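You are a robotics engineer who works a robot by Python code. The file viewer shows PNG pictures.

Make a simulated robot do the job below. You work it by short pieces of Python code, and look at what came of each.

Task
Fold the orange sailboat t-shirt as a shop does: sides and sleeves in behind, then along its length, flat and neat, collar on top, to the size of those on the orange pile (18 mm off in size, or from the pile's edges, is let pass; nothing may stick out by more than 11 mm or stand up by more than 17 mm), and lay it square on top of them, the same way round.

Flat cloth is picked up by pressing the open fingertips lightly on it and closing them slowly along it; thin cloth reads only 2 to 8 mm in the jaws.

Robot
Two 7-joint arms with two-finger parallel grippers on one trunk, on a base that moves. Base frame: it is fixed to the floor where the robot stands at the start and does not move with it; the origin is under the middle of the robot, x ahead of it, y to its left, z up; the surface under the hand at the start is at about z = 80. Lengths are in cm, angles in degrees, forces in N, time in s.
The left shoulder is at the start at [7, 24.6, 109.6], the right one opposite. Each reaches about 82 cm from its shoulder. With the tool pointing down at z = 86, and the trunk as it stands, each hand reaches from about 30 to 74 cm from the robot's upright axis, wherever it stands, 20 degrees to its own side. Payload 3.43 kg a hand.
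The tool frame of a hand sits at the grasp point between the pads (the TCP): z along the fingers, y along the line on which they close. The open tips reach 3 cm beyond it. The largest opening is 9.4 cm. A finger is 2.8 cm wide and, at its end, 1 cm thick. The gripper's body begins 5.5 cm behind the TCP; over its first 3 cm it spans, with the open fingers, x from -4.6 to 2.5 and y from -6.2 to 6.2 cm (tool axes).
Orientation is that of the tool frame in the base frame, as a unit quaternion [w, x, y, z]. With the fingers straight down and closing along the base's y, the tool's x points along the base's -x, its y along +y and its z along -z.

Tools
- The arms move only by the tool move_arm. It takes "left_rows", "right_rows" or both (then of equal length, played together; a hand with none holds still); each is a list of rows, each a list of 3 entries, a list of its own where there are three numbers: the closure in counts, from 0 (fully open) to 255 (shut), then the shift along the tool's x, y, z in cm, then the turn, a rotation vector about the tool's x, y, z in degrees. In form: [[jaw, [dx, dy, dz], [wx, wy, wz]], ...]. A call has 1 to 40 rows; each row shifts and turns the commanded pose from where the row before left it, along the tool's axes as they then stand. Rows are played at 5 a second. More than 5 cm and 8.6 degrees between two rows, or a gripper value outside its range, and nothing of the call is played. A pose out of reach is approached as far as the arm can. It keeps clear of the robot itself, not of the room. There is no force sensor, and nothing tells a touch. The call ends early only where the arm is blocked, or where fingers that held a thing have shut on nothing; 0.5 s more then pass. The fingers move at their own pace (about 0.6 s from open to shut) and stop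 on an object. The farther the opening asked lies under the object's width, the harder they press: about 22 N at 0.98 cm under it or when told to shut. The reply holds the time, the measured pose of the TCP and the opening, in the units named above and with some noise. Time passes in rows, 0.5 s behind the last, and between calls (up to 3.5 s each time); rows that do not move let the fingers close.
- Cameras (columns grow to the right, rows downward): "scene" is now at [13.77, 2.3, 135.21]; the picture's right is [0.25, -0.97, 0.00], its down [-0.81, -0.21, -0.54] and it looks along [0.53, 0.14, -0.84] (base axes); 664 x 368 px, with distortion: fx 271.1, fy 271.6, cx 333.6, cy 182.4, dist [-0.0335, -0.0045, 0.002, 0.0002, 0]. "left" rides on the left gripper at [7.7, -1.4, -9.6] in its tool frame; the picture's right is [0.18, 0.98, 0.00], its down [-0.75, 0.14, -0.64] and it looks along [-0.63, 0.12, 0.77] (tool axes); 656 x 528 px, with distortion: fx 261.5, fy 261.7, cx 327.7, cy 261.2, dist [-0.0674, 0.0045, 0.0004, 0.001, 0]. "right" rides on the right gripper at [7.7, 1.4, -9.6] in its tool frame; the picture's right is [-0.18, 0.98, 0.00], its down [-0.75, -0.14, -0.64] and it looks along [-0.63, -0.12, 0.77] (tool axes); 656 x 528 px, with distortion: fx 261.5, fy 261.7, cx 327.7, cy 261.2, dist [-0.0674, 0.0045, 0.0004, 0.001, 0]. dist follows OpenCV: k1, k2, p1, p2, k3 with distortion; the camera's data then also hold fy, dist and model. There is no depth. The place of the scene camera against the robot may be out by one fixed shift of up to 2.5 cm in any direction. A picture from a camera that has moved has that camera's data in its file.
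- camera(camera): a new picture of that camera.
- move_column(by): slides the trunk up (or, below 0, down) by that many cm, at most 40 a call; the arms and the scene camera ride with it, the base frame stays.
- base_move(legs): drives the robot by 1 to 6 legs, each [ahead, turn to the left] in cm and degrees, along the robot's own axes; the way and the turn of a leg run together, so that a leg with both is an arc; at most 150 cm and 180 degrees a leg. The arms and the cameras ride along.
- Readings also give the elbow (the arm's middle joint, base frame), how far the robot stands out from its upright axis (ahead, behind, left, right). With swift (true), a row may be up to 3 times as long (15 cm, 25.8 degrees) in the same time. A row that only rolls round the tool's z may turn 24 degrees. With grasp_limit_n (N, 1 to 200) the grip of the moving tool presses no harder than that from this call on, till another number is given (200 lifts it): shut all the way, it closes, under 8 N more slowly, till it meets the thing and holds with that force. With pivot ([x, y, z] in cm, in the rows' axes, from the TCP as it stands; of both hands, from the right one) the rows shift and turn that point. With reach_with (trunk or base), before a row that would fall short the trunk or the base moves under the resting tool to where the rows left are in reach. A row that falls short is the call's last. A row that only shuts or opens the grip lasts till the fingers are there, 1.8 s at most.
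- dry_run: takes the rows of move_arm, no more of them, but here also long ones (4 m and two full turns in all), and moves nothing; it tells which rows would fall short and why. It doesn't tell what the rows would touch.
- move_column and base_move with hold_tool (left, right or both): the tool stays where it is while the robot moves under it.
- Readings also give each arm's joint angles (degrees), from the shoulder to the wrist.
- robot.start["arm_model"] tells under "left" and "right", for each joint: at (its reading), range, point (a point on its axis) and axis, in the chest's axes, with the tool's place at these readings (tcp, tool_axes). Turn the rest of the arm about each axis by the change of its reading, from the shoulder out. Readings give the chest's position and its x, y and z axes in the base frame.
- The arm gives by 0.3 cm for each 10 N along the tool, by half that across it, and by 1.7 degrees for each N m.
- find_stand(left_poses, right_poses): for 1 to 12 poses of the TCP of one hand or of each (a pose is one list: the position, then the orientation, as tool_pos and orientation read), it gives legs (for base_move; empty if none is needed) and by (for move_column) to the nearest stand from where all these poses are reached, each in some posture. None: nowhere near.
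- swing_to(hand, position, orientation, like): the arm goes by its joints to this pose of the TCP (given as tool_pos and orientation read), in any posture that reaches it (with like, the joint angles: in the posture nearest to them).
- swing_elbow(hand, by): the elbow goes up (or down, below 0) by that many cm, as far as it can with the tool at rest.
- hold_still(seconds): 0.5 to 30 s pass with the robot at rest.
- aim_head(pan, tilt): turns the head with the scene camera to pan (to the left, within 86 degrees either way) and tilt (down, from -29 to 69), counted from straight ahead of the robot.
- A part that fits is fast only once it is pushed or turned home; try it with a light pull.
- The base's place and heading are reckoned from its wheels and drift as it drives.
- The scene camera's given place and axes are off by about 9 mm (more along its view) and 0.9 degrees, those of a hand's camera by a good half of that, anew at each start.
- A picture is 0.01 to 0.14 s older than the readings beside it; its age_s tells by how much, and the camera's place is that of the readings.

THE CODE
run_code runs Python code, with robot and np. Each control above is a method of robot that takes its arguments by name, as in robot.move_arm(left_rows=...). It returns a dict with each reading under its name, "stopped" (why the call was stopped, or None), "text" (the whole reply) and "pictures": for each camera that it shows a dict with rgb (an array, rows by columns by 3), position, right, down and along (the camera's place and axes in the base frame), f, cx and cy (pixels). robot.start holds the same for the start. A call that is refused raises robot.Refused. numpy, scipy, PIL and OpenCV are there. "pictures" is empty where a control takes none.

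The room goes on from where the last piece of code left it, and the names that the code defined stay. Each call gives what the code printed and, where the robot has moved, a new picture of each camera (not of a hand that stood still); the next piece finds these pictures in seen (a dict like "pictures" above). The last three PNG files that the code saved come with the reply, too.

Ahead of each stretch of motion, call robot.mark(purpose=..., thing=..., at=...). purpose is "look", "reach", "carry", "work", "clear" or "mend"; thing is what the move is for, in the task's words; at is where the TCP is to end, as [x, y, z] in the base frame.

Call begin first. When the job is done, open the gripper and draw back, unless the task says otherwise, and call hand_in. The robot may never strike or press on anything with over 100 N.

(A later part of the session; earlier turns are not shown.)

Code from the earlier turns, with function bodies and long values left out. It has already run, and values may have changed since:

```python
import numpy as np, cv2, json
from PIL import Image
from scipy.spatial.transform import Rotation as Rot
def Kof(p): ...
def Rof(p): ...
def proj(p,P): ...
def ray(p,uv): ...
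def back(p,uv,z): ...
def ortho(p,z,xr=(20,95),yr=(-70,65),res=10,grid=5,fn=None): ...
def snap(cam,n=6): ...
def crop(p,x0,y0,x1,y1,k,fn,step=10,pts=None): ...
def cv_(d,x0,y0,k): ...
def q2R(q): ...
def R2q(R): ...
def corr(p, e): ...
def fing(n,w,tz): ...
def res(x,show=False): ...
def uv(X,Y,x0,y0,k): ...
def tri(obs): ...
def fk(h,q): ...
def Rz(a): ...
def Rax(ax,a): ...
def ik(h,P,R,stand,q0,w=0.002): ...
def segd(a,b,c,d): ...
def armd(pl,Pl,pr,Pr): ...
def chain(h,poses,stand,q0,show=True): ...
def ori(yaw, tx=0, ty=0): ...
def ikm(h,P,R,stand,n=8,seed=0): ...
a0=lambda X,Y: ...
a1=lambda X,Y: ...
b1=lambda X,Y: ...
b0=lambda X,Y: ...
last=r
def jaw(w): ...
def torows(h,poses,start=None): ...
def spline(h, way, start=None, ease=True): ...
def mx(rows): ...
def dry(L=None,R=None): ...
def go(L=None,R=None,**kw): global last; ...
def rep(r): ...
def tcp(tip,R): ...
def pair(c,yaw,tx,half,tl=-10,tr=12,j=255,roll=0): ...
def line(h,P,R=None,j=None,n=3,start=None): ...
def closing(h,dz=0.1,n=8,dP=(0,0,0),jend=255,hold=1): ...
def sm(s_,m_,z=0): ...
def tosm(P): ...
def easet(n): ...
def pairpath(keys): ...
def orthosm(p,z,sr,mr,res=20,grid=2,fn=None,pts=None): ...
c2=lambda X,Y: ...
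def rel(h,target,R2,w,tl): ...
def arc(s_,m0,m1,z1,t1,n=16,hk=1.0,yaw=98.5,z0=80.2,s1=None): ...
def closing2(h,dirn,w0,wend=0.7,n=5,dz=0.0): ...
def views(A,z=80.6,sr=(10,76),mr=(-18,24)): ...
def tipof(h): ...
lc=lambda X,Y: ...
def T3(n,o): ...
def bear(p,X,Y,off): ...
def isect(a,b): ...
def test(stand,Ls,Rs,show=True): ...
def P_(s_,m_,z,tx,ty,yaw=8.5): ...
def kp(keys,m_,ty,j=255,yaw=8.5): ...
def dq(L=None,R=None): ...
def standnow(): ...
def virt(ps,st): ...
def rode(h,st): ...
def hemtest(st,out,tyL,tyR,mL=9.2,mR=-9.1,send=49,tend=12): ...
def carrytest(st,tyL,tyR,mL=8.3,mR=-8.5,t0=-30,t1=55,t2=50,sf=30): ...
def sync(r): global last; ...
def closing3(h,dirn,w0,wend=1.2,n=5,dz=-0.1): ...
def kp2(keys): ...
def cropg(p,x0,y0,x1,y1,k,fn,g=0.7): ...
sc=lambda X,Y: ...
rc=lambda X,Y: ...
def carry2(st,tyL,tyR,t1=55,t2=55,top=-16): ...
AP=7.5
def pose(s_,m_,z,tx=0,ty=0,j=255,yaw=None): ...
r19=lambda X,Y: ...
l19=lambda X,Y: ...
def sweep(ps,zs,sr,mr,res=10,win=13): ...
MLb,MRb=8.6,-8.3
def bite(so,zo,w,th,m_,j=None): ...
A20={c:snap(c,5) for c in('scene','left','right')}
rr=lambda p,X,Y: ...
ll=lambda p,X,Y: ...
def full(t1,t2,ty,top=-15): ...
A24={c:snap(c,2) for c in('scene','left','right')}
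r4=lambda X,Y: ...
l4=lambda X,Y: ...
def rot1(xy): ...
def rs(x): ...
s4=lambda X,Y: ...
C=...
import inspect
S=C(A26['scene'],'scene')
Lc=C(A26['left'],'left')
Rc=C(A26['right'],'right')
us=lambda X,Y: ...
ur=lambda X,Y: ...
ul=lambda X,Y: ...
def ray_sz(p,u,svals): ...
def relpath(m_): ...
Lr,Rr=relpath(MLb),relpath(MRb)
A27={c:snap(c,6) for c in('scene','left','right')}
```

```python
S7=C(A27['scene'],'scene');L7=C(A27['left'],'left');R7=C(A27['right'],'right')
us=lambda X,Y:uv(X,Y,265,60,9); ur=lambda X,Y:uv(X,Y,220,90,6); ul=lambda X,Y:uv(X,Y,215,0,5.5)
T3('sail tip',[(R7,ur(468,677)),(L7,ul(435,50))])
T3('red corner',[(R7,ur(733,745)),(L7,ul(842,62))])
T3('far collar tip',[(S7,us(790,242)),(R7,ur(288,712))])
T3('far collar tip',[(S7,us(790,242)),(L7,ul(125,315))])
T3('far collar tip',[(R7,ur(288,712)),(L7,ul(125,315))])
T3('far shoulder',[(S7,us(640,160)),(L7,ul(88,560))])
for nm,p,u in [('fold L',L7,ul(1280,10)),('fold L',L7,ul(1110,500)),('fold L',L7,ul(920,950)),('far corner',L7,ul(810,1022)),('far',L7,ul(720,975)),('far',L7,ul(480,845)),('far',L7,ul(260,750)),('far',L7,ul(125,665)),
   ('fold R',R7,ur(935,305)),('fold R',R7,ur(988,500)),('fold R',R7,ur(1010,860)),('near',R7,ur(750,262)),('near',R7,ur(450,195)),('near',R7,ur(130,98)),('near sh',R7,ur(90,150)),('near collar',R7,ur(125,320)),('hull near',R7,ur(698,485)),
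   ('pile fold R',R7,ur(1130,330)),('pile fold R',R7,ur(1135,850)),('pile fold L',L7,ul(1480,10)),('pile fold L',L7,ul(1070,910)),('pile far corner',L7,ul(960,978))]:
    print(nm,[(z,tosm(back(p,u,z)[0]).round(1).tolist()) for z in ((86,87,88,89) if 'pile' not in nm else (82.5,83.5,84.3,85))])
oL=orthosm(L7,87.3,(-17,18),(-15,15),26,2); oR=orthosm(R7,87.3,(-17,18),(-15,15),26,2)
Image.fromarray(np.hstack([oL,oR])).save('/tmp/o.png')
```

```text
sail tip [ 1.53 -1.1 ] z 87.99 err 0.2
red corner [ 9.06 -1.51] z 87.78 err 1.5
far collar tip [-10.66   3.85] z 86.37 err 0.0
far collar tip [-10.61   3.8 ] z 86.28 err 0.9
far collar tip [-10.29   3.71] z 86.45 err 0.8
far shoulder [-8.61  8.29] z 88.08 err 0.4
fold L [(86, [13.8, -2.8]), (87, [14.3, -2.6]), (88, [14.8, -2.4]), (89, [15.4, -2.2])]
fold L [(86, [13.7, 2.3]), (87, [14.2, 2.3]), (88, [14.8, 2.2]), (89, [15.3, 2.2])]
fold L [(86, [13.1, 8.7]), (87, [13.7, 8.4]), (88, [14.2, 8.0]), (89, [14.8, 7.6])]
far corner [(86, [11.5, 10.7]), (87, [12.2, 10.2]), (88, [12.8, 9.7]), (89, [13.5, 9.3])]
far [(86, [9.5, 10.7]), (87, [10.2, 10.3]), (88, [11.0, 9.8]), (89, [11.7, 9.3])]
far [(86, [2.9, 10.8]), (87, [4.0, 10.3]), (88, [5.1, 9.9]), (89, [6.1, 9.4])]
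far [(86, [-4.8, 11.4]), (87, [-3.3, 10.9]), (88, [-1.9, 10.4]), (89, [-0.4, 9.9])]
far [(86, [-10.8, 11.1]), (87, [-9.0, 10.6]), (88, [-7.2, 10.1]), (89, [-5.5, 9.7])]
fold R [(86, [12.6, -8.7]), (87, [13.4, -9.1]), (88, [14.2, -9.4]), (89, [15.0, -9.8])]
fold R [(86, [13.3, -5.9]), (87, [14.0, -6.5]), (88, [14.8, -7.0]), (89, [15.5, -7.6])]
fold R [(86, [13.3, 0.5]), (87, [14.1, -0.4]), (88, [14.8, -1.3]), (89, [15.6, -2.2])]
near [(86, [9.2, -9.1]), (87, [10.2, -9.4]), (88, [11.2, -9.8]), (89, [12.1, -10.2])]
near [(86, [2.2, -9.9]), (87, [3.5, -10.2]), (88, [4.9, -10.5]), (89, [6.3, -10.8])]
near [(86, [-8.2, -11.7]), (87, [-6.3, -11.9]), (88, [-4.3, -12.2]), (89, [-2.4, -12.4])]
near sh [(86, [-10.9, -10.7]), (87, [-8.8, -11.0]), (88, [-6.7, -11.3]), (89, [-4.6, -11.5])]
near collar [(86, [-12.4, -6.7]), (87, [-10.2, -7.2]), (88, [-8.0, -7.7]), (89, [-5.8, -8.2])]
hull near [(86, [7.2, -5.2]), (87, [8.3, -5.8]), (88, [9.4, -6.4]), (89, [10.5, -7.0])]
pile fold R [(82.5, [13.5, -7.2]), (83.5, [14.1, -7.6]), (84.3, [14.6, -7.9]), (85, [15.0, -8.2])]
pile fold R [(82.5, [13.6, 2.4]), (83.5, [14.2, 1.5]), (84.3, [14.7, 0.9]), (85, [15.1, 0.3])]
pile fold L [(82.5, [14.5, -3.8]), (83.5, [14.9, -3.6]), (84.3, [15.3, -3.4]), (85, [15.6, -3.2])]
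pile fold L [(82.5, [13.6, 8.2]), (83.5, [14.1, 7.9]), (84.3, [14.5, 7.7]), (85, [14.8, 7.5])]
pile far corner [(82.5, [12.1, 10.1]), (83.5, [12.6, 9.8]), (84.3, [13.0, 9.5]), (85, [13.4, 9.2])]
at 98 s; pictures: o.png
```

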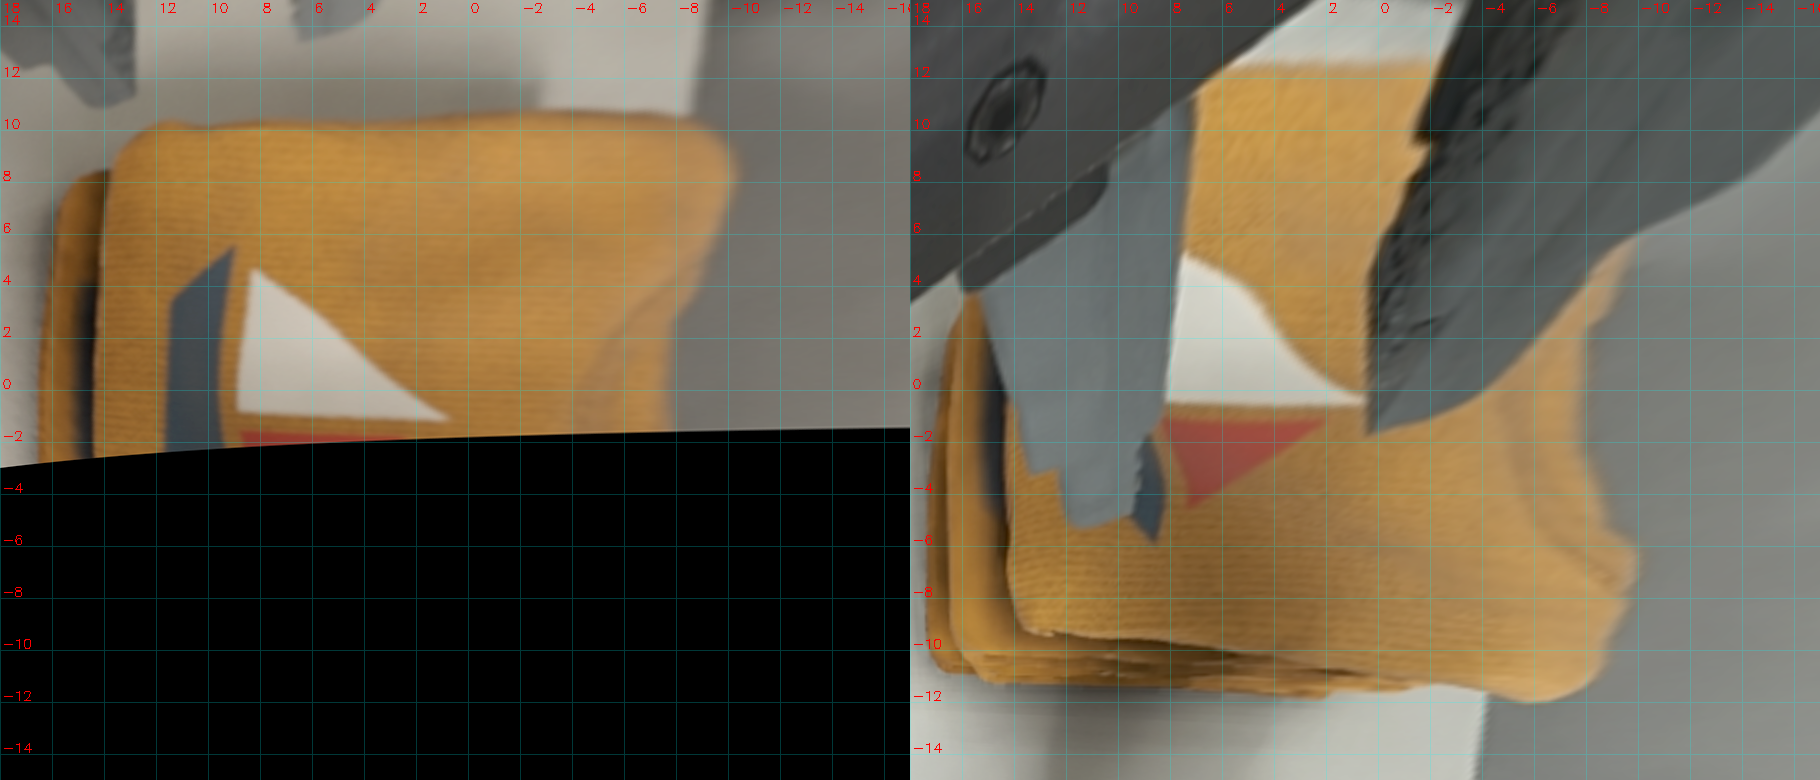

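```python
ur6=lambda X,Y:uv(X,Y,220,100,6)
print('A27 bottom shoulder',[(z,tosm(back(R7,ur(360,98),z)[0]).round(1).tolist()) for z in (80,80.5,81,81.5)])
print('A27 2nd shoulder',[(z,tosm(back(R7,ur(265,118),z)[0]).round(1).tolist()) for z in (82,82.5,83,83.5)])
print('A27 bottom fold',[(z,tosm(back(R7,ur(1203,300),z)[0]).round(1).tolist()) for z in (80,80.5,81,81.5)])
print('A26 bottom fold',[(z,tosm(back(Rc,ur6(1272,560),z)[0]).round(1).tolist()) for z in (80,80.5,81,81.5)])
print('A26 2nd fold',[(z,tosm(back(Rc,ur6(1070,600),z)[0]).round(1).tolist()) for z in (82,82.5,83,83.5)])
print('A26 top fold',[(z,tosm(back(Rc,ur6(990,620),z)[0]).round(1).tolist()) for z in (83.5,84,84.5)])
S4=C(A24['scene'],'scene')
a=orthosm(S4,81,(-17,18),(-15,15),26,2); b=orthosm(S7,81,(-17,18),(-15,15),26,2)
Image.fromarray(np.hstack([a,b])).save('/tmp/o.png')
a=orthosm(Rc,81,(-17,18),(-15,15),26,2); b=orthosm(R7,81,(-17,18),(-15,15),26,2)
Image.fromarray(np.hstack([a,b])).save('/tmp/o2.png')
a=orthosm(Lc,84.2,(-17,18),(-15,15),26,2); b=orthosm(L7,84.2,(-17,18),(-15,15),26,2)
Image.fromarray(np.hstack([a,b])).save('/tmp/o3.png')
```

```text
A27 bottom shoulder [(80, [-8.7, -10.1]), (80.5, [-7.9, -10.2]), (81, [-7.2, -10.3]), (81.5, [-6.4, -10.5])]
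A27 2nd shoulder [(82, [-9.8, -10.2]), (82.5, [-8.9, -10.4]), (83, [-8.1, -10.5]), (83.5, [-7.3, -10.6])]
A27 bottom fold [(80, [13.3, -6.9]), (80.5, [13.6, -7.0]), (81, [13.8, -7.2]), (81.5, [14.1, -7.4])]
A26 bottom fold [(80, [11.2, -7.3]), (80.5, [11.7, -7.7]), (81, [12.3, -8.0]), (81.5, [12.8, -8.4])]
A26 2nd fold [(82, [10.4, -7.3]), (82.5, [11.1, -7.8]), (83, [11.8, -8.2]), (83.5, [12.5, -8.7])]
A26 top fold [(83.5, [11.2, -8.0]), (84, [12.0, -8.5]), (84.5, [12.8, -9.0])]
at 98 s; pictures: o.png, o2.png, o3.png
```

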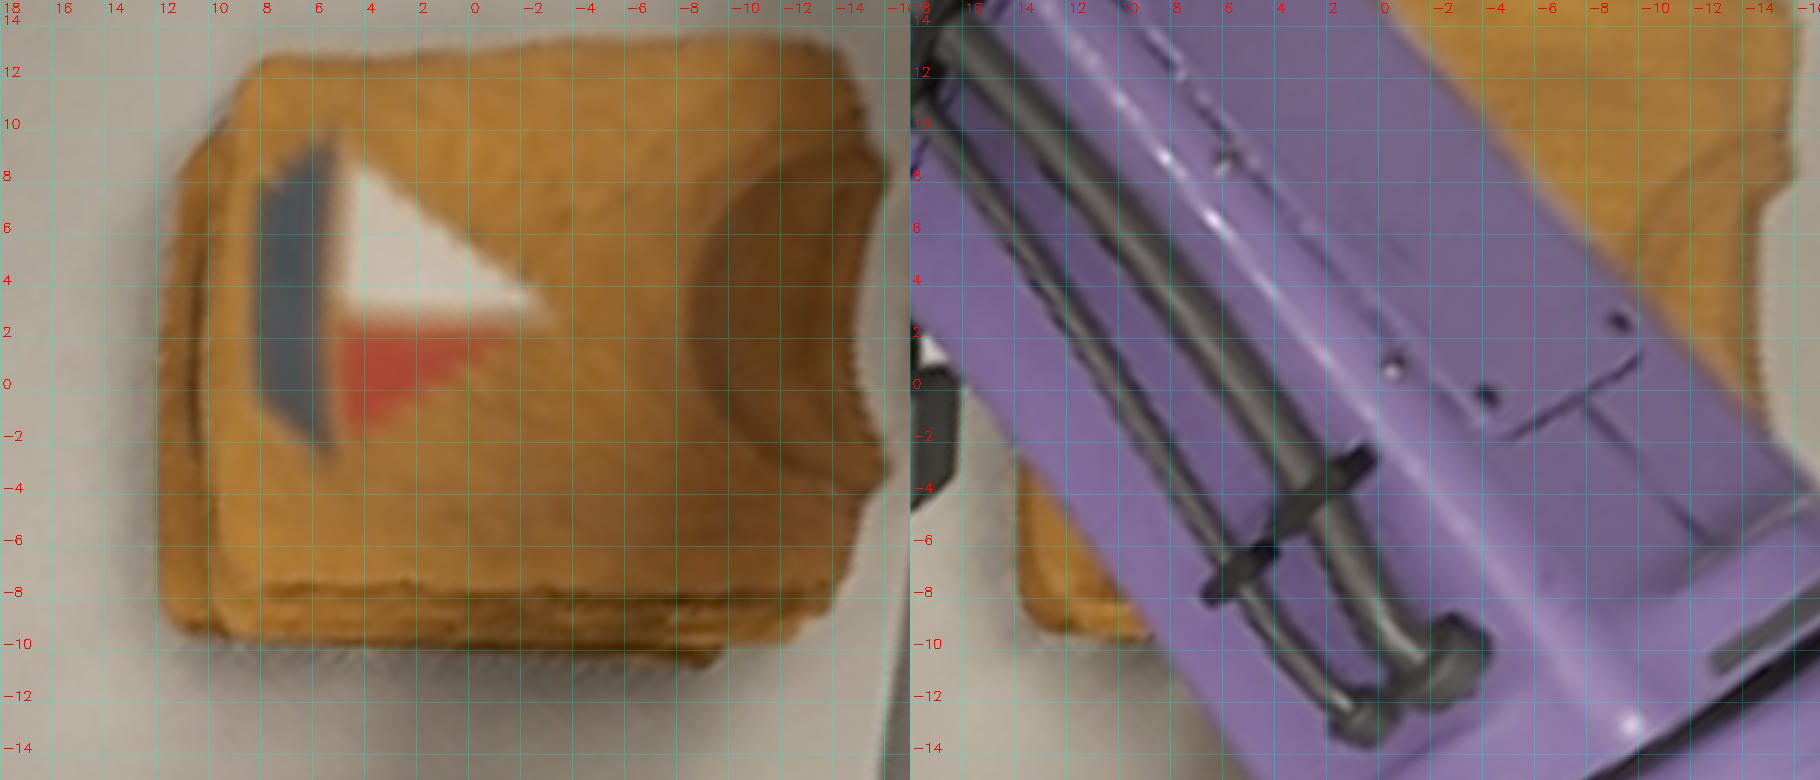

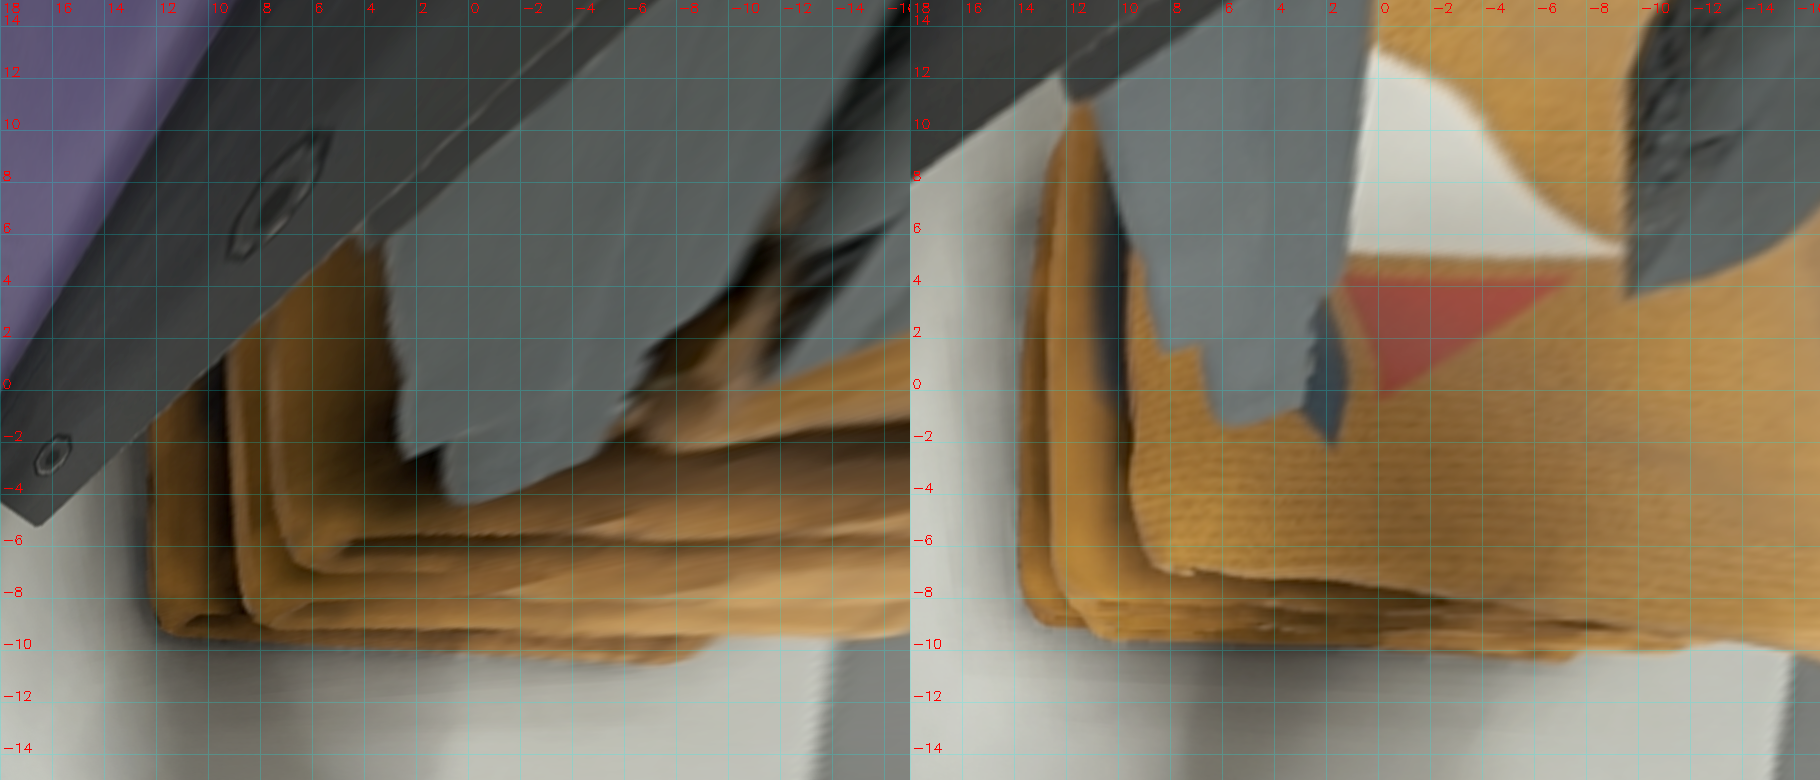

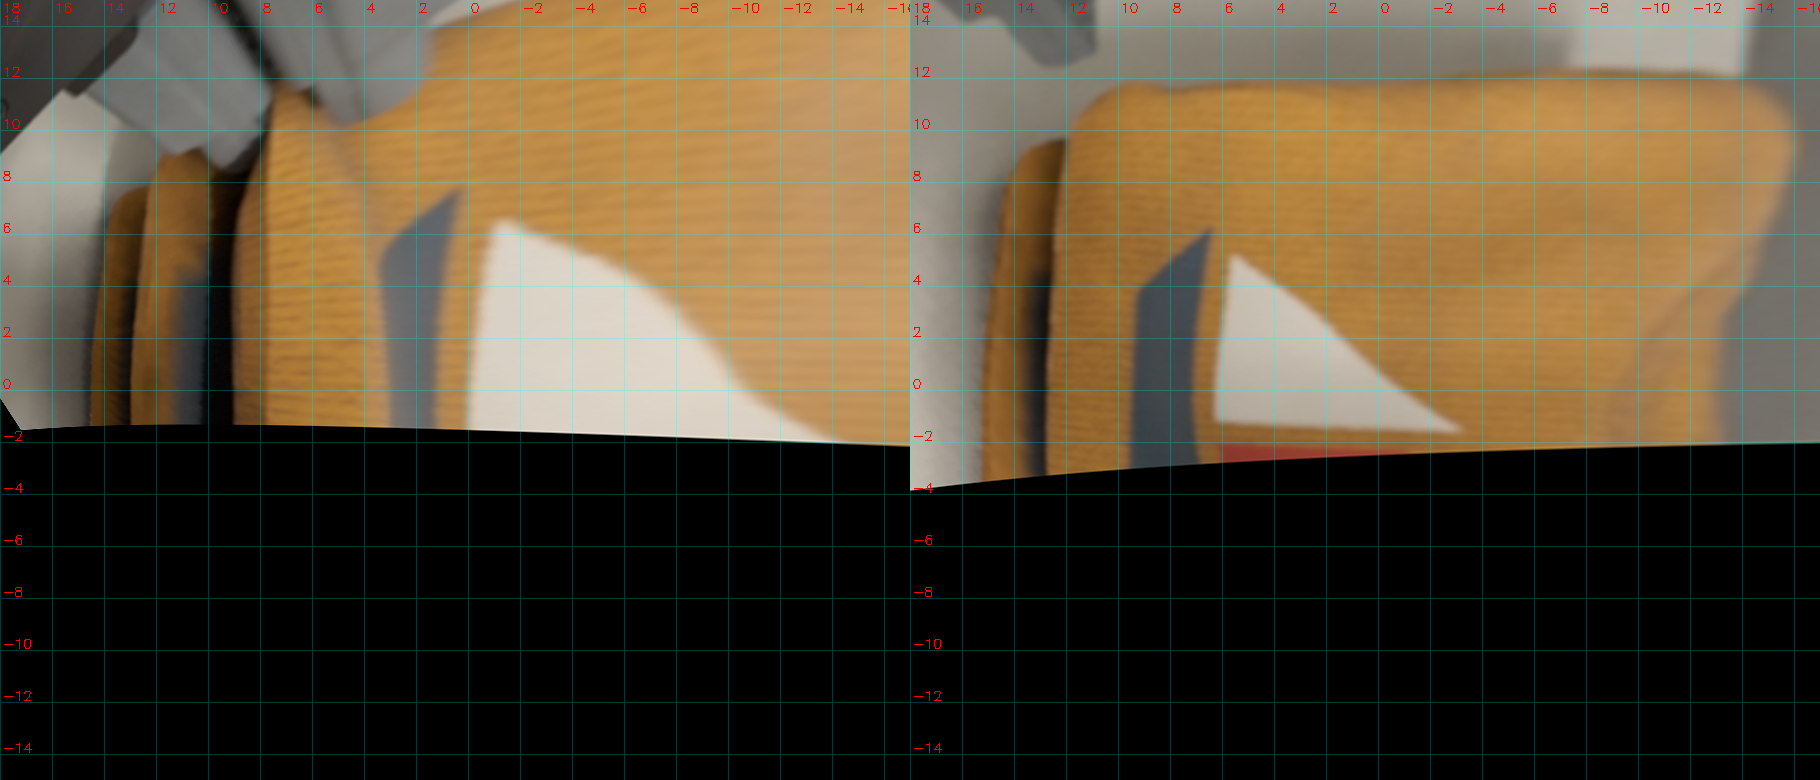

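```python
for nm,u,z in [('table front1',(452,236),79.95),('table front2',(290,350),79.95),('table corner far',(327,58),79.95),('table right',(450,155),79.95)]:
    print(nm,back(S,u,z)[0].round(1))
for z in (0,30,50,70):
    print(z,[back(S,u,z)[0].round(0).tolist() for u in [(587,196),(466,308),(560,368),(395,270)]])
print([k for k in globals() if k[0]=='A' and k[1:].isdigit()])
print(last['stands out'], last['robot x, y, heading'])
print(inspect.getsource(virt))
Image.fromarray(robot.start['pictures']['scene']['rgb']).resize((1328,736)).save('/tmp/st.png')
for h in('left','right'):
    am=robot.start['arm_model'][h]; print(h,am)
```

```text
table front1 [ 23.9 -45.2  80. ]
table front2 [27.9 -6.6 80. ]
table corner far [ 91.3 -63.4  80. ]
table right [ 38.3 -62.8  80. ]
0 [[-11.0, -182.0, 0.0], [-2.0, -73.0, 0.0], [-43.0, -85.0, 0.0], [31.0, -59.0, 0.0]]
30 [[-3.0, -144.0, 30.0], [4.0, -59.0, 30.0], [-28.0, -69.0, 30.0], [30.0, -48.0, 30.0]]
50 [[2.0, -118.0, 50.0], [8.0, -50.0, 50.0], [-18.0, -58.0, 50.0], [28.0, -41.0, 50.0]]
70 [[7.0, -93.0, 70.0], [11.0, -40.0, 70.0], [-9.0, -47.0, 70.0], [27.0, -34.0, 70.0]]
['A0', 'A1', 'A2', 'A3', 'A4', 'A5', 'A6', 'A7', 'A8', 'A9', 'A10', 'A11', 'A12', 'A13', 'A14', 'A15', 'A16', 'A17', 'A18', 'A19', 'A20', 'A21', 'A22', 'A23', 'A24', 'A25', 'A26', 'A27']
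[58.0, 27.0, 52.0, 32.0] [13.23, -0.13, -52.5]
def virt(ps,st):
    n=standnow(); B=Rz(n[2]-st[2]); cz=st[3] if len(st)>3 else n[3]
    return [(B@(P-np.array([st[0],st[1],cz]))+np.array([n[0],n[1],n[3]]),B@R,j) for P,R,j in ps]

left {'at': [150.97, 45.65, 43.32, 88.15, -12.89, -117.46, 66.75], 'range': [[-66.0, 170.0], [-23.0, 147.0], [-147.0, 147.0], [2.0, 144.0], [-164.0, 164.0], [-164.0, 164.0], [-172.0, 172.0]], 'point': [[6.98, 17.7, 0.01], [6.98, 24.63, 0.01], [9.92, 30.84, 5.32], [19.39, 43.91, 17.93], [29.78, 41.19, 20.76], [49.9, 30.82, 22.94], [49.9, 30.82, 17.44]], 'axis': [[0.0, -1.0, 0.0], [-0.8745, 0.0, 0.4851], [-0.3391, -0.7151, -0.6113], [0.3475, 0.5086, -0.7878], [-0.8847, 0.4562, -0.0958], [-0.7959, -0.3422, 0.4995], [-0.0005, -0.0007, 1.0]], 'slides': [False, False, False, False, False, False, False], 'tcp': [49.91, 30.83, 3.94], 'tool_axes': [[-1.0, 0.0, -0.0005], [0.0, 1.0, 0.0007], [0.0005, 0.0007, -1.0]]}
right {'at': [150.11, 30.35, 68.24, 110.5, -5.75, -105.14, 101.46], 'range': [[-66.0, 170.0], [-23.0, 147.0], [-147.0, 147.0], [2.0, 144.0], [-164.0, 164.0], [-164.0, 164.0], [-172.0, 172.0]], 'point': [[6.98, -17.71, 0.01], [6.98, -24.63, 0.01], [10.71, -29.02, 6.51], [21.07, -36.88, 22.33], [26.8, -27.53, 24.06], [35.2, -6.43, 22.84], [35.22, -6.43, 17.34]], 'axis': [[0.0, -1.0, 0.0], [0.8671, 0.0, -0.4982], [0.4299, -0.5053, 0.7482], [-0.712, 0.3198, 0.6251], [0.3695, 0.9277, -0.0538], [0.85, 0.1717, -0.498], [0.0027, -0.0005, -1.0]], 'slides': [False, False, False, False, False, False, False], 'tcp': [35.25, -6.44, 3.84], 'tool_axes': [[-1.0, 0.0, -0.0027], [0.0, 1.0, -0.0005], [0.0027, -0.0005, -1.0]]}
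at 98 s; pictures: st.png
```

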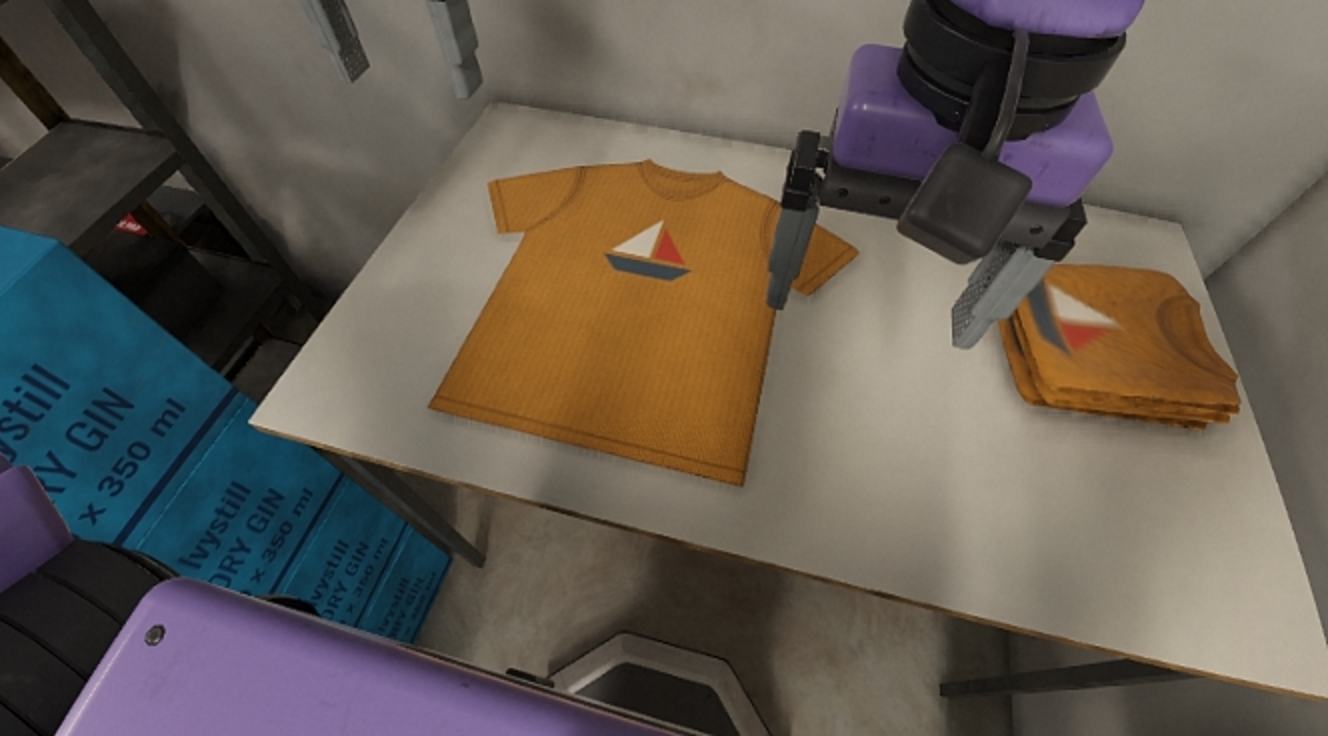

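```python
def campose(h,ps):
    P,R,j=ps; sg=-1 if h=='left' else 1
    return P+R@np.array([7.7,1.4*sg,-9.6])
for h,opts in (('left',[(-12,12,100,52,0),(-14,12,103,58,0),(-14,14,103,62,8),(-13,14,103,62,12),(-12,14,100,60,10),(-10,14,100,58,10),(-8,14,99,55,10),(-12,10,102,60,15),(-15,8,104,62,15)]),
               ('right',[(-14,-8,98,35,0),(-15,-8,98,25,0),(-14,-6,98,20,0),(-15,-6,98,30,5),(-12,-7,96,10,0),(-12,-10,97,20,10)])):
    for o in opts:
        ps=pose(o[0],o[1],o[2],o[3],o[4],0,AP); c=campose(h,ps)
        print(h,o,'cam',tosm(c).round(1),c[2].round(1),dq([ps],None) if h=='left' else dq(None,[ps]))
```

```text
left (-12, 12, 100, 52, 0) cam [-2.9  4.3] 108.9 every row is in reach
left (-14, 12, 103, 58, 0) cam [-4.1  4.3] 110.9 every row is in reach
left (-14, 14, 103, 62, 8) cam [-2.7  8.1] 110.6 left hand would fall short: row 1 (row 1: the arm would meet the other arm; short by 1.1 cm and 1.0 degrees; no clear posture reaches the last pose from here; it does with the base 10.0 cm ahead and 0.0 to the left; it does with the tool turned by [-20.0, -10.
left (-13, 14, 103, 62, 12) cam [-1.4  9.1] 110.8 left hand would fall short: row 1 (row 1: the arm is stretched; short by 1.1 cm and 1.0 degrees; no clear posture reaches the last pose from here; it does with the base 10.0 cm ahead and 0.0 to the left; it does with the tool turned by [2.0, -14.0, 26.0] degre
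left (-12, 14, 100, 60, 10) cam [-0.8  8.6] 108.1 every row is in reach
left (-10, 14, 100, 58, 10) cam [0.9 8.6] 108.5 every row is in reach
left (-8, 14, 99, 55, 10) cam [2.5 8.6] 108.0 every row is in reach
left (-12, 10, 102, 60, 15) cam [-0.4  5.8] 110.3 every row is in reach
left (-15, 8, 104, 62, 15) cam [-3.2  3.8] 111.9 left hand would fall short: row 1 (row 1: the arm would meet the other arm; short by 1.0 cm and 1.0 degrees; no clear posture reaches the last pose from here; it does with the base 10.0 cm ahead and 0.0 to the left; it does with the tool turned by [2.0, -14.0,
right (-14, -8, 98, 35, 0) cam [ -5.6 -15.7] 107.5 right hand would fall short: row 1 (row 1: joint 2 at its end (1 is at the shoulder); short by 1.5 cm and 1.0 degrees; no clear posture reaches the last pose from here; it does with the base 10.0 cm ahead and 0.0 to the left; it does with the tool turned by [3
right (-15, -8, 98, 25, 0) cam [ -8.4 -15.7] 108.8 right hand would fall short: row 1 (row 1: joint 2 at its end (1 is at the shoulder); short by 5.2 cm and 3.0 degrees; no clear posture reaches the last pose from here; it does with the base 10.0 cm ahead and 0.0 to the left; it does with the tool turned by [-
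right (-14, -6, 98, 20, 0) cam [ -8.4 -13.7] 109.4 right hand would fall short: row 1 (row 1: joint 2 at its end (1 is at the shoulder); short by 7.9 cm and 7.0 degrees; no clear posture reaches the last pose from here; it does with the base 20.0 cm ahead and 0.0 to the left
right (-15, -6, 98, 30, 5) cam [ -7.2 -12.6] 108.8 right hand would fall short: row 1 (row 1: joint 2 at its end (1 is at the shoulder); short by 9.1 cm and 4.0 degrees; no clear posture reaches the last pose from here; it does with the base 20.0 cm ahead and 0.0 to the left
right (-12, -7, 96, 10, 0) cam [ -8.4 -14.7] 108.2 right hand would fall short: row 1 (row 1: joint 2 at its end (1 is at the shoulder); short by 7.3 cm and 8.0 degrees; no clear posture reaches the last pose from here; it does with the base 20.0 cm ahead and 0.0 to the left
right (-12, -10, 97, 20, 10) cam [ -6.  -15.4] 109.4 right hand would fall short: row 1 (row 1: joint 2 at its end (1 is at the shoulder); short by 6.2 cm and 5.0 degrees; no clear posture reaches the last pose from here; it does with the base 10.0 cm ahead and 0.0 to the left; it does with the tool turned by [-
at 98 s; pictures: scene
```

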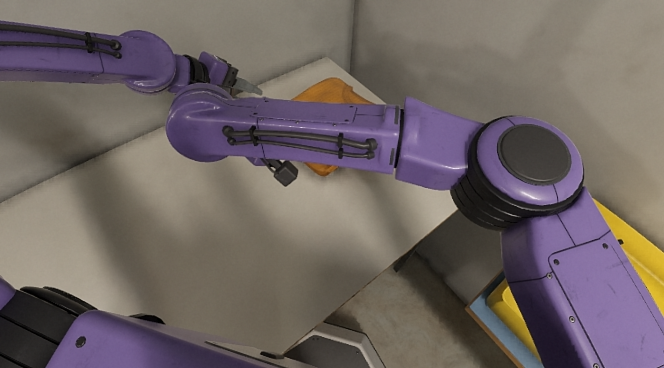

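```python
from scipy.optimize import least_squares
AM=robot.start['arm_model']
def fkc(h,q):
    am=AM[h]; R=np.eye(3); t=np.zeros(3); pts=[]
    for i in range(7):
        a=np.array(am['axis'][i]); p=np.array(am['point'][i]); pts.append(R@p+t)
        Ri=Rot.from_rotvec(a/np.linalg.norm(a)*np.radians(q[i]-am['at'][i])).as_matrix()
        t=t+R@(p-Ri@p); R=R@Ri
    return R@np.array(am['tcp'])+t, R@np.array(am['tool_axes']).T, np.array(pts)
def chest(r): return np.array(r['chest position']),np.array(r['chest axes']).T
c0,B0=chest(last)
for h in('left','right'):
    P,R,pts=fkc(h,last[h+'_joint angles']); print(h,(B0@P+c0).round(2),last[h+'_tool_pos'],np.degrees(Rot.from_matrix(B0@R@q2R(last[h+'_orientation']).T).magnitude()))
for o in [(-6,-16.5,90.5,0,-60,AP),(-9,-16.5,90.5,0,-60,AP),(-6,-12,87.5,0,-60,AP),(-6,-9.5,87,0,-55,AP),(-6,-9.5,87,0,-40,AP),(-6,-16.5,90.5,0,-60,AP-15),(-12,-15,90.5,0,-60,AP+15)]:
    ps=pose(o[0],o[1],o[2],o[3],o[4],0,o[5]); c=campose('right',ps)
    print(o,'cam',tosm(c).round(1),c[2].round(1),dq(None,[ps]))
```

```text
left [ 69.2  -24.85  97.94] [69.23, -24.86, 97.91] 0.09511750019243698
right [ 52.41 -27.15  98.03] [52.43, -27.11, 97.99] 0.09874807138986501
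(-6, -16.5, 90.5, 0, -60, 7.5) cam [ -4.6 -31.3] 90.1 every row is in reach
(-9, -16.5, 90.5, 0, -60, 7.5) cam [ -7.6 -31.3] 90.1 every row is in reach
(-6, -12, 87.5, 0, -60, 7.5) cam [ -4.6 -26.8] 87.1 every row is in reach
(-6, -9.5, 87, 0, -55, 7.5) cam [ -4.6 -24.2] 87.9 every row is in reach
(-6, -9.5, 87, 0, -40, 7.5) cam [ -4.6 -23.5] 91.7 every row is in reach
(-6, -16.5, 90.5, 0, -60, -7.5) cam [ -0.8 -30.4] 90.1 every row is in reach
(-12, -15, 90.5, 0, -60, 22.5) cam [-14.5 -29.6] 90.1 every row is in reach
at 98 s; pictures: scene
```

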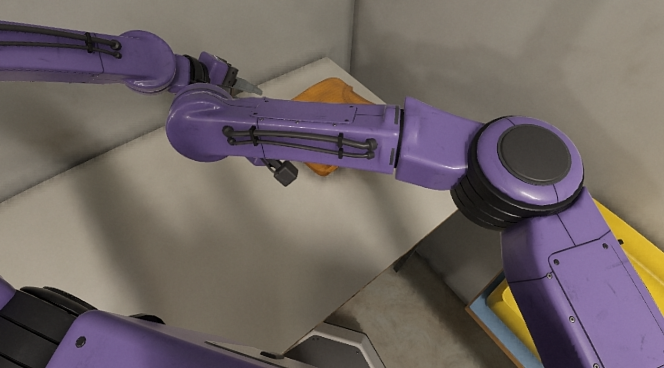

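```python
Rw=spline('right',[(4,*pose(9,-13.5,96.5,33,-16,jaw(5),AP+1)),(9,*pose(-2,-17,94,13,-43,jaw(7),AP+3)),(14,*pose(-9,-16,90.8,0,-60,jaw(7),AP+5))])
Lw=spline('left',[(5,*pose(9,11,98.5,49,3,jaw(2.6),AP)),(14,*pose(-11.5,14,100,60,10,jaw(2.6),AP))])
dry(Lw,Rw)
def ik(h,P,R,q0,r=None,wreg=0.004):
    c0,B0=chest(r or last); lo,hi=np.array(AM[h]['range']).T; q0=np.clip(q0,lo+.01,hi-.01)
    def f(q):
        p,Rr,_=fkc(h,q); return np.r_[B0@p+c0-P,30*Rot.from_matrix(B0@Rr@R.T).as_rotvec(),wreg*(q-q0)]
    s_=least_squares(f,q0,bounds=(lo,hi)); return s_.x,np.linalg.norm(s_.fun[:6]),fkc(h,s_.x)[2]@B0.T+c0
for h,W in(('right',Rw),('left',Lw)):
    q=np.array(last[h+'_joint angles'])
    for i,(P,R,j) in enumerate(W):
        q,e,pts=ik(h,P,R,q)
        if i%3==1: print(h,i,q.round(),round(e,2),'elbow',pts[3].round(),'wrist',pts[5].round())
```

```text
{'left_rows': (np.float64(2.92), np.float64(1.64)), 'right_rows': (np.float64(3.29), np.float64(7.75))}
every row is in reach
right 1 [  96.   -8.   90.   87.  -71. -136.   79.] 0.0 elbow [ 20. -39. 113.] wrist [ 47. -18. 113.]
right 4 [  83.   16.  103.  106.  -90. -116.   55.] 0.0 elbow [ 11. -47. 107.] wrist [ 39. -30. 114.]
right 7 [ 67.  36. 118. 107. -96. -82.  20.] 0.0 elbow [  0. -49. 101.] wrist [ 32. -45. 111.]
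right 10 [ 57.  38. 128.  95. -84. -65.  -7.] 0.0 elbow [ -2. -47.  98.] wrist [ 30. -55. 106.]
right 13 [ 52.  33. 133.  83. -73. -62. -23.] 0.0 elbow [ -0. -46.  96.] wrist [ 30. -60. 102.]
left 1 [163.  45.   1. 115. -19. -16.  58.] 0.0 elbow [ 58.  14. 128.] wrist [ 69. -13. 112.]
left 4 [151.  46.  13. 103. -15. -21.  57.] 0.0 elbow [ 61.  11. 126.] wrist [ 72. -17. 113.]
left 7 [134.  44.  29.  87. -10. -25.  52.] 0.0 elbow [ 63.   7. 123.] wrist [ 75. -23. 112.]
left 10 [116.  36.  44.  64.  -1. -33.  46.] 0.0 elbow [ 63.  -0. 119.] wrist [ 78. -29. 112.]
left 13 [102.  22.  54.  34.   7. -46.  44.] 0.0 elbow [ 60.  -8. 114.] wrist [ 80. -35. 111.]
at 98 s; pictures: scene
```

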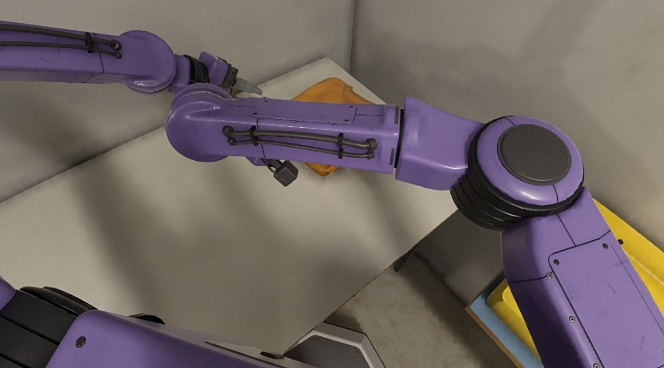

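```python
ims=[]
for i in range(28):
    A=globals()['A%d'%i]
    p=A.get('scene') if isinstance(A,dict) and 'scene' in A else (A if isinstance(A,dict) and 'rgb' in A else None)
    if p is None: print(i,type(A)); continue
    hsv=cv2.cvtColor(p['rgb'],cv2.COLOR_RGB2HSV); n=((hsv[...,0]>22)&(hsv[...,0]<32)&(hsv[...,1]>130)&(hsv[...,2]>120)).sum()
    print(i,np.round(p['position'],1),np.round(p['along'],2),n, [ (c,int(((lambda h_:(h_[...,0]>23)&(h_[...,0]<32)&(h_[...,1]>130)&(h_[...,2]>120))(cv2.cvtColor(A[c]['rgb'],cv2.COLOR_RGB2HSV))).sum())) for c in('left','right') if c in A])
```

```text
0 [ 13.8   2.3 135.2] [ 0.53  0.14 -0.84] 0 [('left', 0), ('right', 0)]
1 [ 26.8   1.  135.2] [ 0.53  0.1  -0.84] 0 [('left', 0), ('right', 0)]
2 [ 26.9   1.  135.1] [ 0.53  0.1  -0.84] 0 [('left', 0), ('right', 0)]
3 [ 26.7   0.9 135.2] [ 0.53  0.1  -0.84] 0 [('left', 0), ('right', 0)]
4 [ 26.9   1.  135.2] [ 0.53  0.1  -0.84] 0 [('left', 0), ('right', 0)]
5 [ 26.9   1.  135.3] [ 0.53  0.1  -0.84] 0 [('left', 0), ('right', 0)]
6 [ 26.9   1.  135.2] [ 0.53  0.1  -0.84] 0 [('left', 0), ('right', 4)]
7 <class 'dict'>
8 <class 'dict'>
9 [ 26.9   1.  135.1] [ 0.53  0.1  -0.84] 0 [('left', 0), ('right', 0)]
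10 [ 26.9   0.9 135.2] [ 0.53  0.1  -0.84] 0 [('left', 0), ('right', 0)]
11 [ 26.8  -2.6 135.2] [ 0.54 -0.04 -0.84] 0 [('left', 0), ('right', 0)]
12 [ 26.8  -2.7 135.2] [ 0.54 -0.04 -0.84] 0 [('left', 0), ('right', 0)]
13 <class 'dict'>
14 <class 'dict'>
15 [ 26.8  -2.6 135.2] [ 0.54 -0.04 -0.84] 0 [('left', 0), ('right', 0)]
16 [ 26.8  -2.6 135.3] [ 0.54 -0.04 -0.84] 0 [('left', 0), ('right', 0)]
17 [ 26.8  -2.7 135.1] [ 0.54 -0.04 -0.84] 0 [('left', 0), ('right', 0)]
18 [ 23.2  -9.8 135.1] [ 0.43 -0.33 -0.84] 3673 [('left', 0), ('right', 0)]
19 [ 23.2  -9.9 135.1] [ 0.43 -0.33 -0.84] 8497 [('left', 0), ('right', 0)]
20 [ 23.2  -9.9 135.1] [ 0.43 -0.33 -0.84] 10658 [('left', 0), ('right', 0)]
21 <class 'dict'>
22 <class 'dict'>
23 [ 23.2  -9.9 135.1] [ 0.43 -0.33 -0.84] 4253 [('left', 0), ('right', 0)]
24 [ 23.2  -9.9 135.1] [ 0.43 -0.33 -0.84] 4262 [('left', 0), ('right', 0)]
25 [ 23.   -9.8 135.3] [ 0.43 -0.33 -0.84] 8817 [('left', 0), ('right', 0)]
26 [ 23.   -9.8 135.3] [ 0.43 -0.33 -0.84] 8790 [('left', 0), ('right', 0)]
27 [ 23.2  -9.9 135.2] [ 0.43 -0.33 -0.84] 2944 [('left', 0), ('right', 0)]
at 98 s; pictures: none, as the robot has not moved
```

```python
cropg(A20['scene'],364,100,664,368,4,'/tmp/b.png',0.6)
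print(A20['scene']['position'])
```

```text
[ 23.208  -9.898 135.098]
at 98 s; pictures: b.png
```

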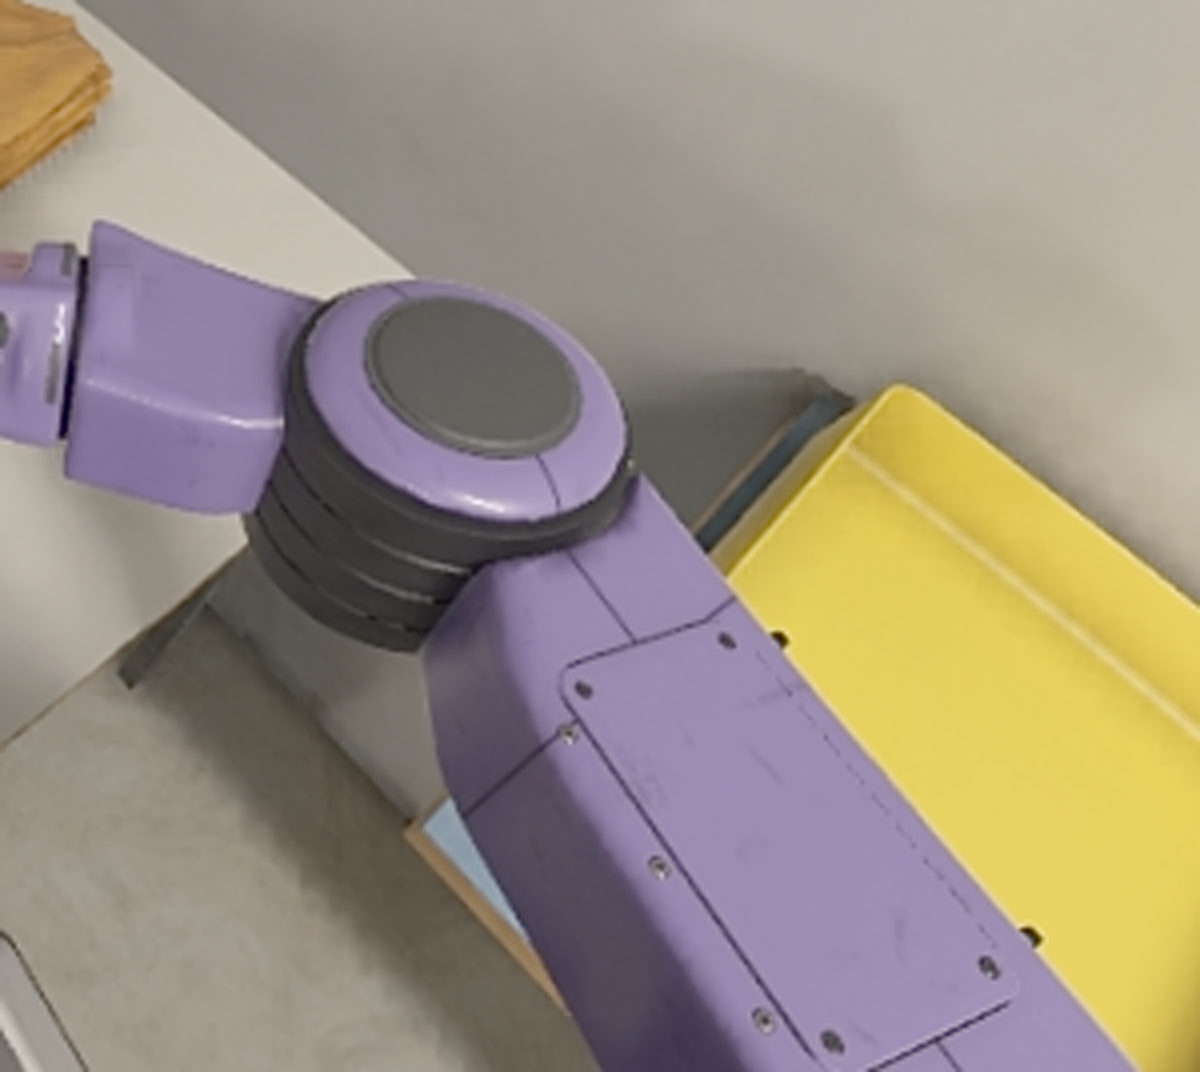

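```python
S20=C(A20['scene'],'scene'); u20=lambda X,Y:uv(X,Y,364,100,4)
print('wall',[back(S20,u20(*u),0)[0].round(1) for u in[(205,608),(410,820)]])
for z in(78,81,84,87,90,93): print(z,[back(S20,u20(*u),z)[0].round(1)[:2].tolist() for u in[(850,400),(405,830),(570,1015),(900,383),(850,447),(730,578),(1200,605)]])
d=robot.dry_run(right_rows=torows('right',Rw)); print(d.keys())
def ikel(h,P,R,q0,ez,r=None,dz=0):
    c0,B0=chest(r or last); c0=c0+[0,0,dz]; lo,hi=np.array(AM[h]['range']).T; q0=np.clip(q0,lo+.01,hi-.01)
    def f(q):
        p,Rr,pts=fkc(h,q); return np.r_[B0@p+c0-P,30*Rot.from_matrix(B0@Rr@R.T).as_rotvec(),0.002*(q-q0),0.1*((B0@pts[3]+c0)[2]-ez)]
    s_=least_squares(f,q0,bounds=(lo,hi)); return s_.x,np.linalg.norm(s_.fun[:6]),fkc(h,s_.x)[2]@B0.T+c0
q=np.array([52,33,133,83,-73,-62,-23.])
for ez in(96,100,104,108,112,116,120):
    q,e,pts=ikel('right',Rw[-1][0],Rw[-1][1],q,ez); print(ez,q.round(),round(e,2),pts[3].round())
```

```text
wall [array([ 31.7, -73.6,   0. ]), array([ -0.7, -73.7,   0. ])]
78 [[10.4, -79.0], [13.1, -36.7], [3.4, -36.3], [8.9, -83.0], [8.9, -75.7], [9.5, -61.7], [-10.1, -83.3]]
81 [[11.1, -75.3], [13.7, -35.4], [4.5, -35.0], [9.6, -79.1], [9.6, -72.2], [10.2, -59.0], [-8.3, -79.4]]
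84 [[11.8, -71.7], [14.2, -34.0], [5.6, -33.6], [10.4, -75.2], [10.4, -68.7], [11.0, -56.3], [-6.5, -75.5]]
87 [[12.5, -68.0], [14.8, -32.6], [6.6, -32.3], [11.2, -71.4], [11.2, -65.3], [11.7, -53.6], [-4.8, -71.7]]
90 [[13.2, -64.4], [15.3, -31.2], [7.7, -30.9], [11.9, -67.5], [12.0, -61.8], [12.4, -50.9], [-3.0, -67.8]]
93 [[13.8, -60.8], [15.9, -29.9], [8.8, -29.6], [12.7, -63.7], [12.7, -58.3], [13.2, -48.2], [-1.2, -63.9]]
dict_keys(['stopped', 'text', 'every row is in reach', 'pictures'])
96 [ 53.  34. 132.  83. -72. -61. -23.] 0.0 [ -1. -47.  96.]
100 [ 63.  39. 116.  83. -63. -51. -28.] 0.0 [ -2. -48. 100.]
104 [ 75.  42.  99.  83. -52. -42. -35.] 0.0 [ -2. -49. 104.]
108 [ 87.  42.  82.  83. -37. -35. -45.] 0.0 [ -2. -50. 108.]
112 [ 98.  39.  65.  83. -15. -29. -61.] 0.0 [ -1. -50. 112.]
116 [108.  34.  49.  83.  14. -28. -81.] 0.0 [  1. -49. 116.]
120 [ 117.   25.   33.   83.   48.  -33. -102.] 0.0 [  4. -47. 120.]
at 98 s; pictures: scene
```

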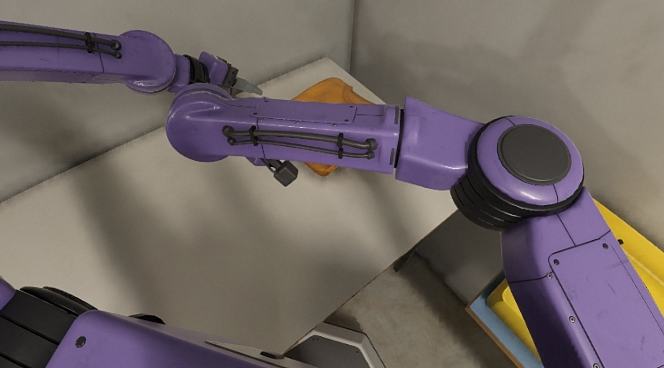

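```python
q1,e,pts=ikel('right',Rw[-1][0],Rw[-1][1],np.array([87,42,82,83,-37,-35,-45.]),108); q0=np.array(last['right_joint angles'])
for t in np.linspace(0,1,9):
    P,R,pts=fkc('right',q0+(q1-q0)*t); P=B0@P+c0; R=B0@R; pts=pts@B0.T+c0; tip=P+3*R[:,2]; cam=campose('right',(P,R,0))
    print(round(t,2),'tip',tosm(tip).round(1),tip[2].round(1),'cam',tosm(cam).round(1),cam[2].round(1),'elbow',pts[3].round(),'wrist',pts[5].round())
```

```text
0.0 tip [16.4 -8.4] 95.9 cam [ 26.3 -16.1] 103.8 elbow [ 24. -34. 114.] wrist [ 51. -14. 111.]
0.12 tip [ 14.5 -10.4] 92.0 cam [ 21.5 -17.4] 102.9 elbow [ 22. -37. 113.] wrist [ 51. -20. 111.]
0.25 tip [ 13.4 -11.7] 89.1 cam [ 16.9 -18.9] 101.6 elbow [ 19. -40. 113.] wrist [ 50. -27. 110.]
0.38 tip [ 12.4 -12.3] 87.5 cam [ 12.5 -20.5] 99.8 elbow [ 16. -43. 112.] wrist [ 49. -34. 109.]
0.5 tip [ 10.9 -12.3] 87.0 cam [  8.3 -22.2] 97.7 elbow [ 13. -45. 111.] wrist [ 46. -40. 108.]
0.62 tip [  8.1 -12. ] 87.4 cam [  4.4 -23.8] 95.6 elbow [ 10. -47. 110.] wrist [ 43. -46. 107.]
0.75 tip [  3.8 -12.1] 88.4 cam [  0.3 -25.6] 93.6 elbow [  6. -49. 109.] wrist [ 39. -51. 105.]
0.88 tip [ -2.  -13.2] 89.7 cam [ -4.1 -27.8] 91.8 elbow [  2. -50. 109.] wrist [ 35. -56. 104.]
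1.0 tip [ -9. -16.] 90.8 cam [ -8.9 -30.8] 90.4 elbow [ -2. -50. 108.] wrist [ 30. -60. 102.]
at 98 s; pictures: none, as the robot has not moved
```

```python
Rw1=spline('right',[(4,*pose(9,-13.5,96.8,33,-16,jaw(5),AP+1)),(9,*pose(0,-16.5,96,17,-38,jaw(7),AP+3))])
Lw1=spline('left',[(9,*pose(2,12,99.5,52,6,jaw(2.6),AP))])
print(dq(Lw1,Rw1),mx(torows('right',Rw1)))
robot.mark(purpose="reach",thing="orange sailboat t-shirt's shoulders",at=[float(v) for v in Rw[-1][0].round(1)])
r=go(Lw1,Rw1)
A28={c:snap(c,6) for c in('scene','left','right')}
```

```text
every row is in reach (np.float64(3.09), np.float64(6.83))
t 100.4 stopped None chest [13.02, -0.38, 109.53]
left [ 74.72 -38.43 101.32] off [-0.06  0.03 -0.02] [-0.   0.  -0.1] w 2.58 q [133.6, 43.2, 30.2, 85.3, -10.3, -27.3, 54.4] elbow [62.5, 6.2, 123.0]
right [ 44.77 -46.25  98.32] off [-0.07 -0.06  0.06] [-0.1 -0.1 -0.1] w 7.08 q [66.7, 33.4, 121.1, 107.5, -94.5, -87.7, 21.9] elbow [1.3, -48.4, 100.8]
at 100 s; pictures: scene, right, left
```

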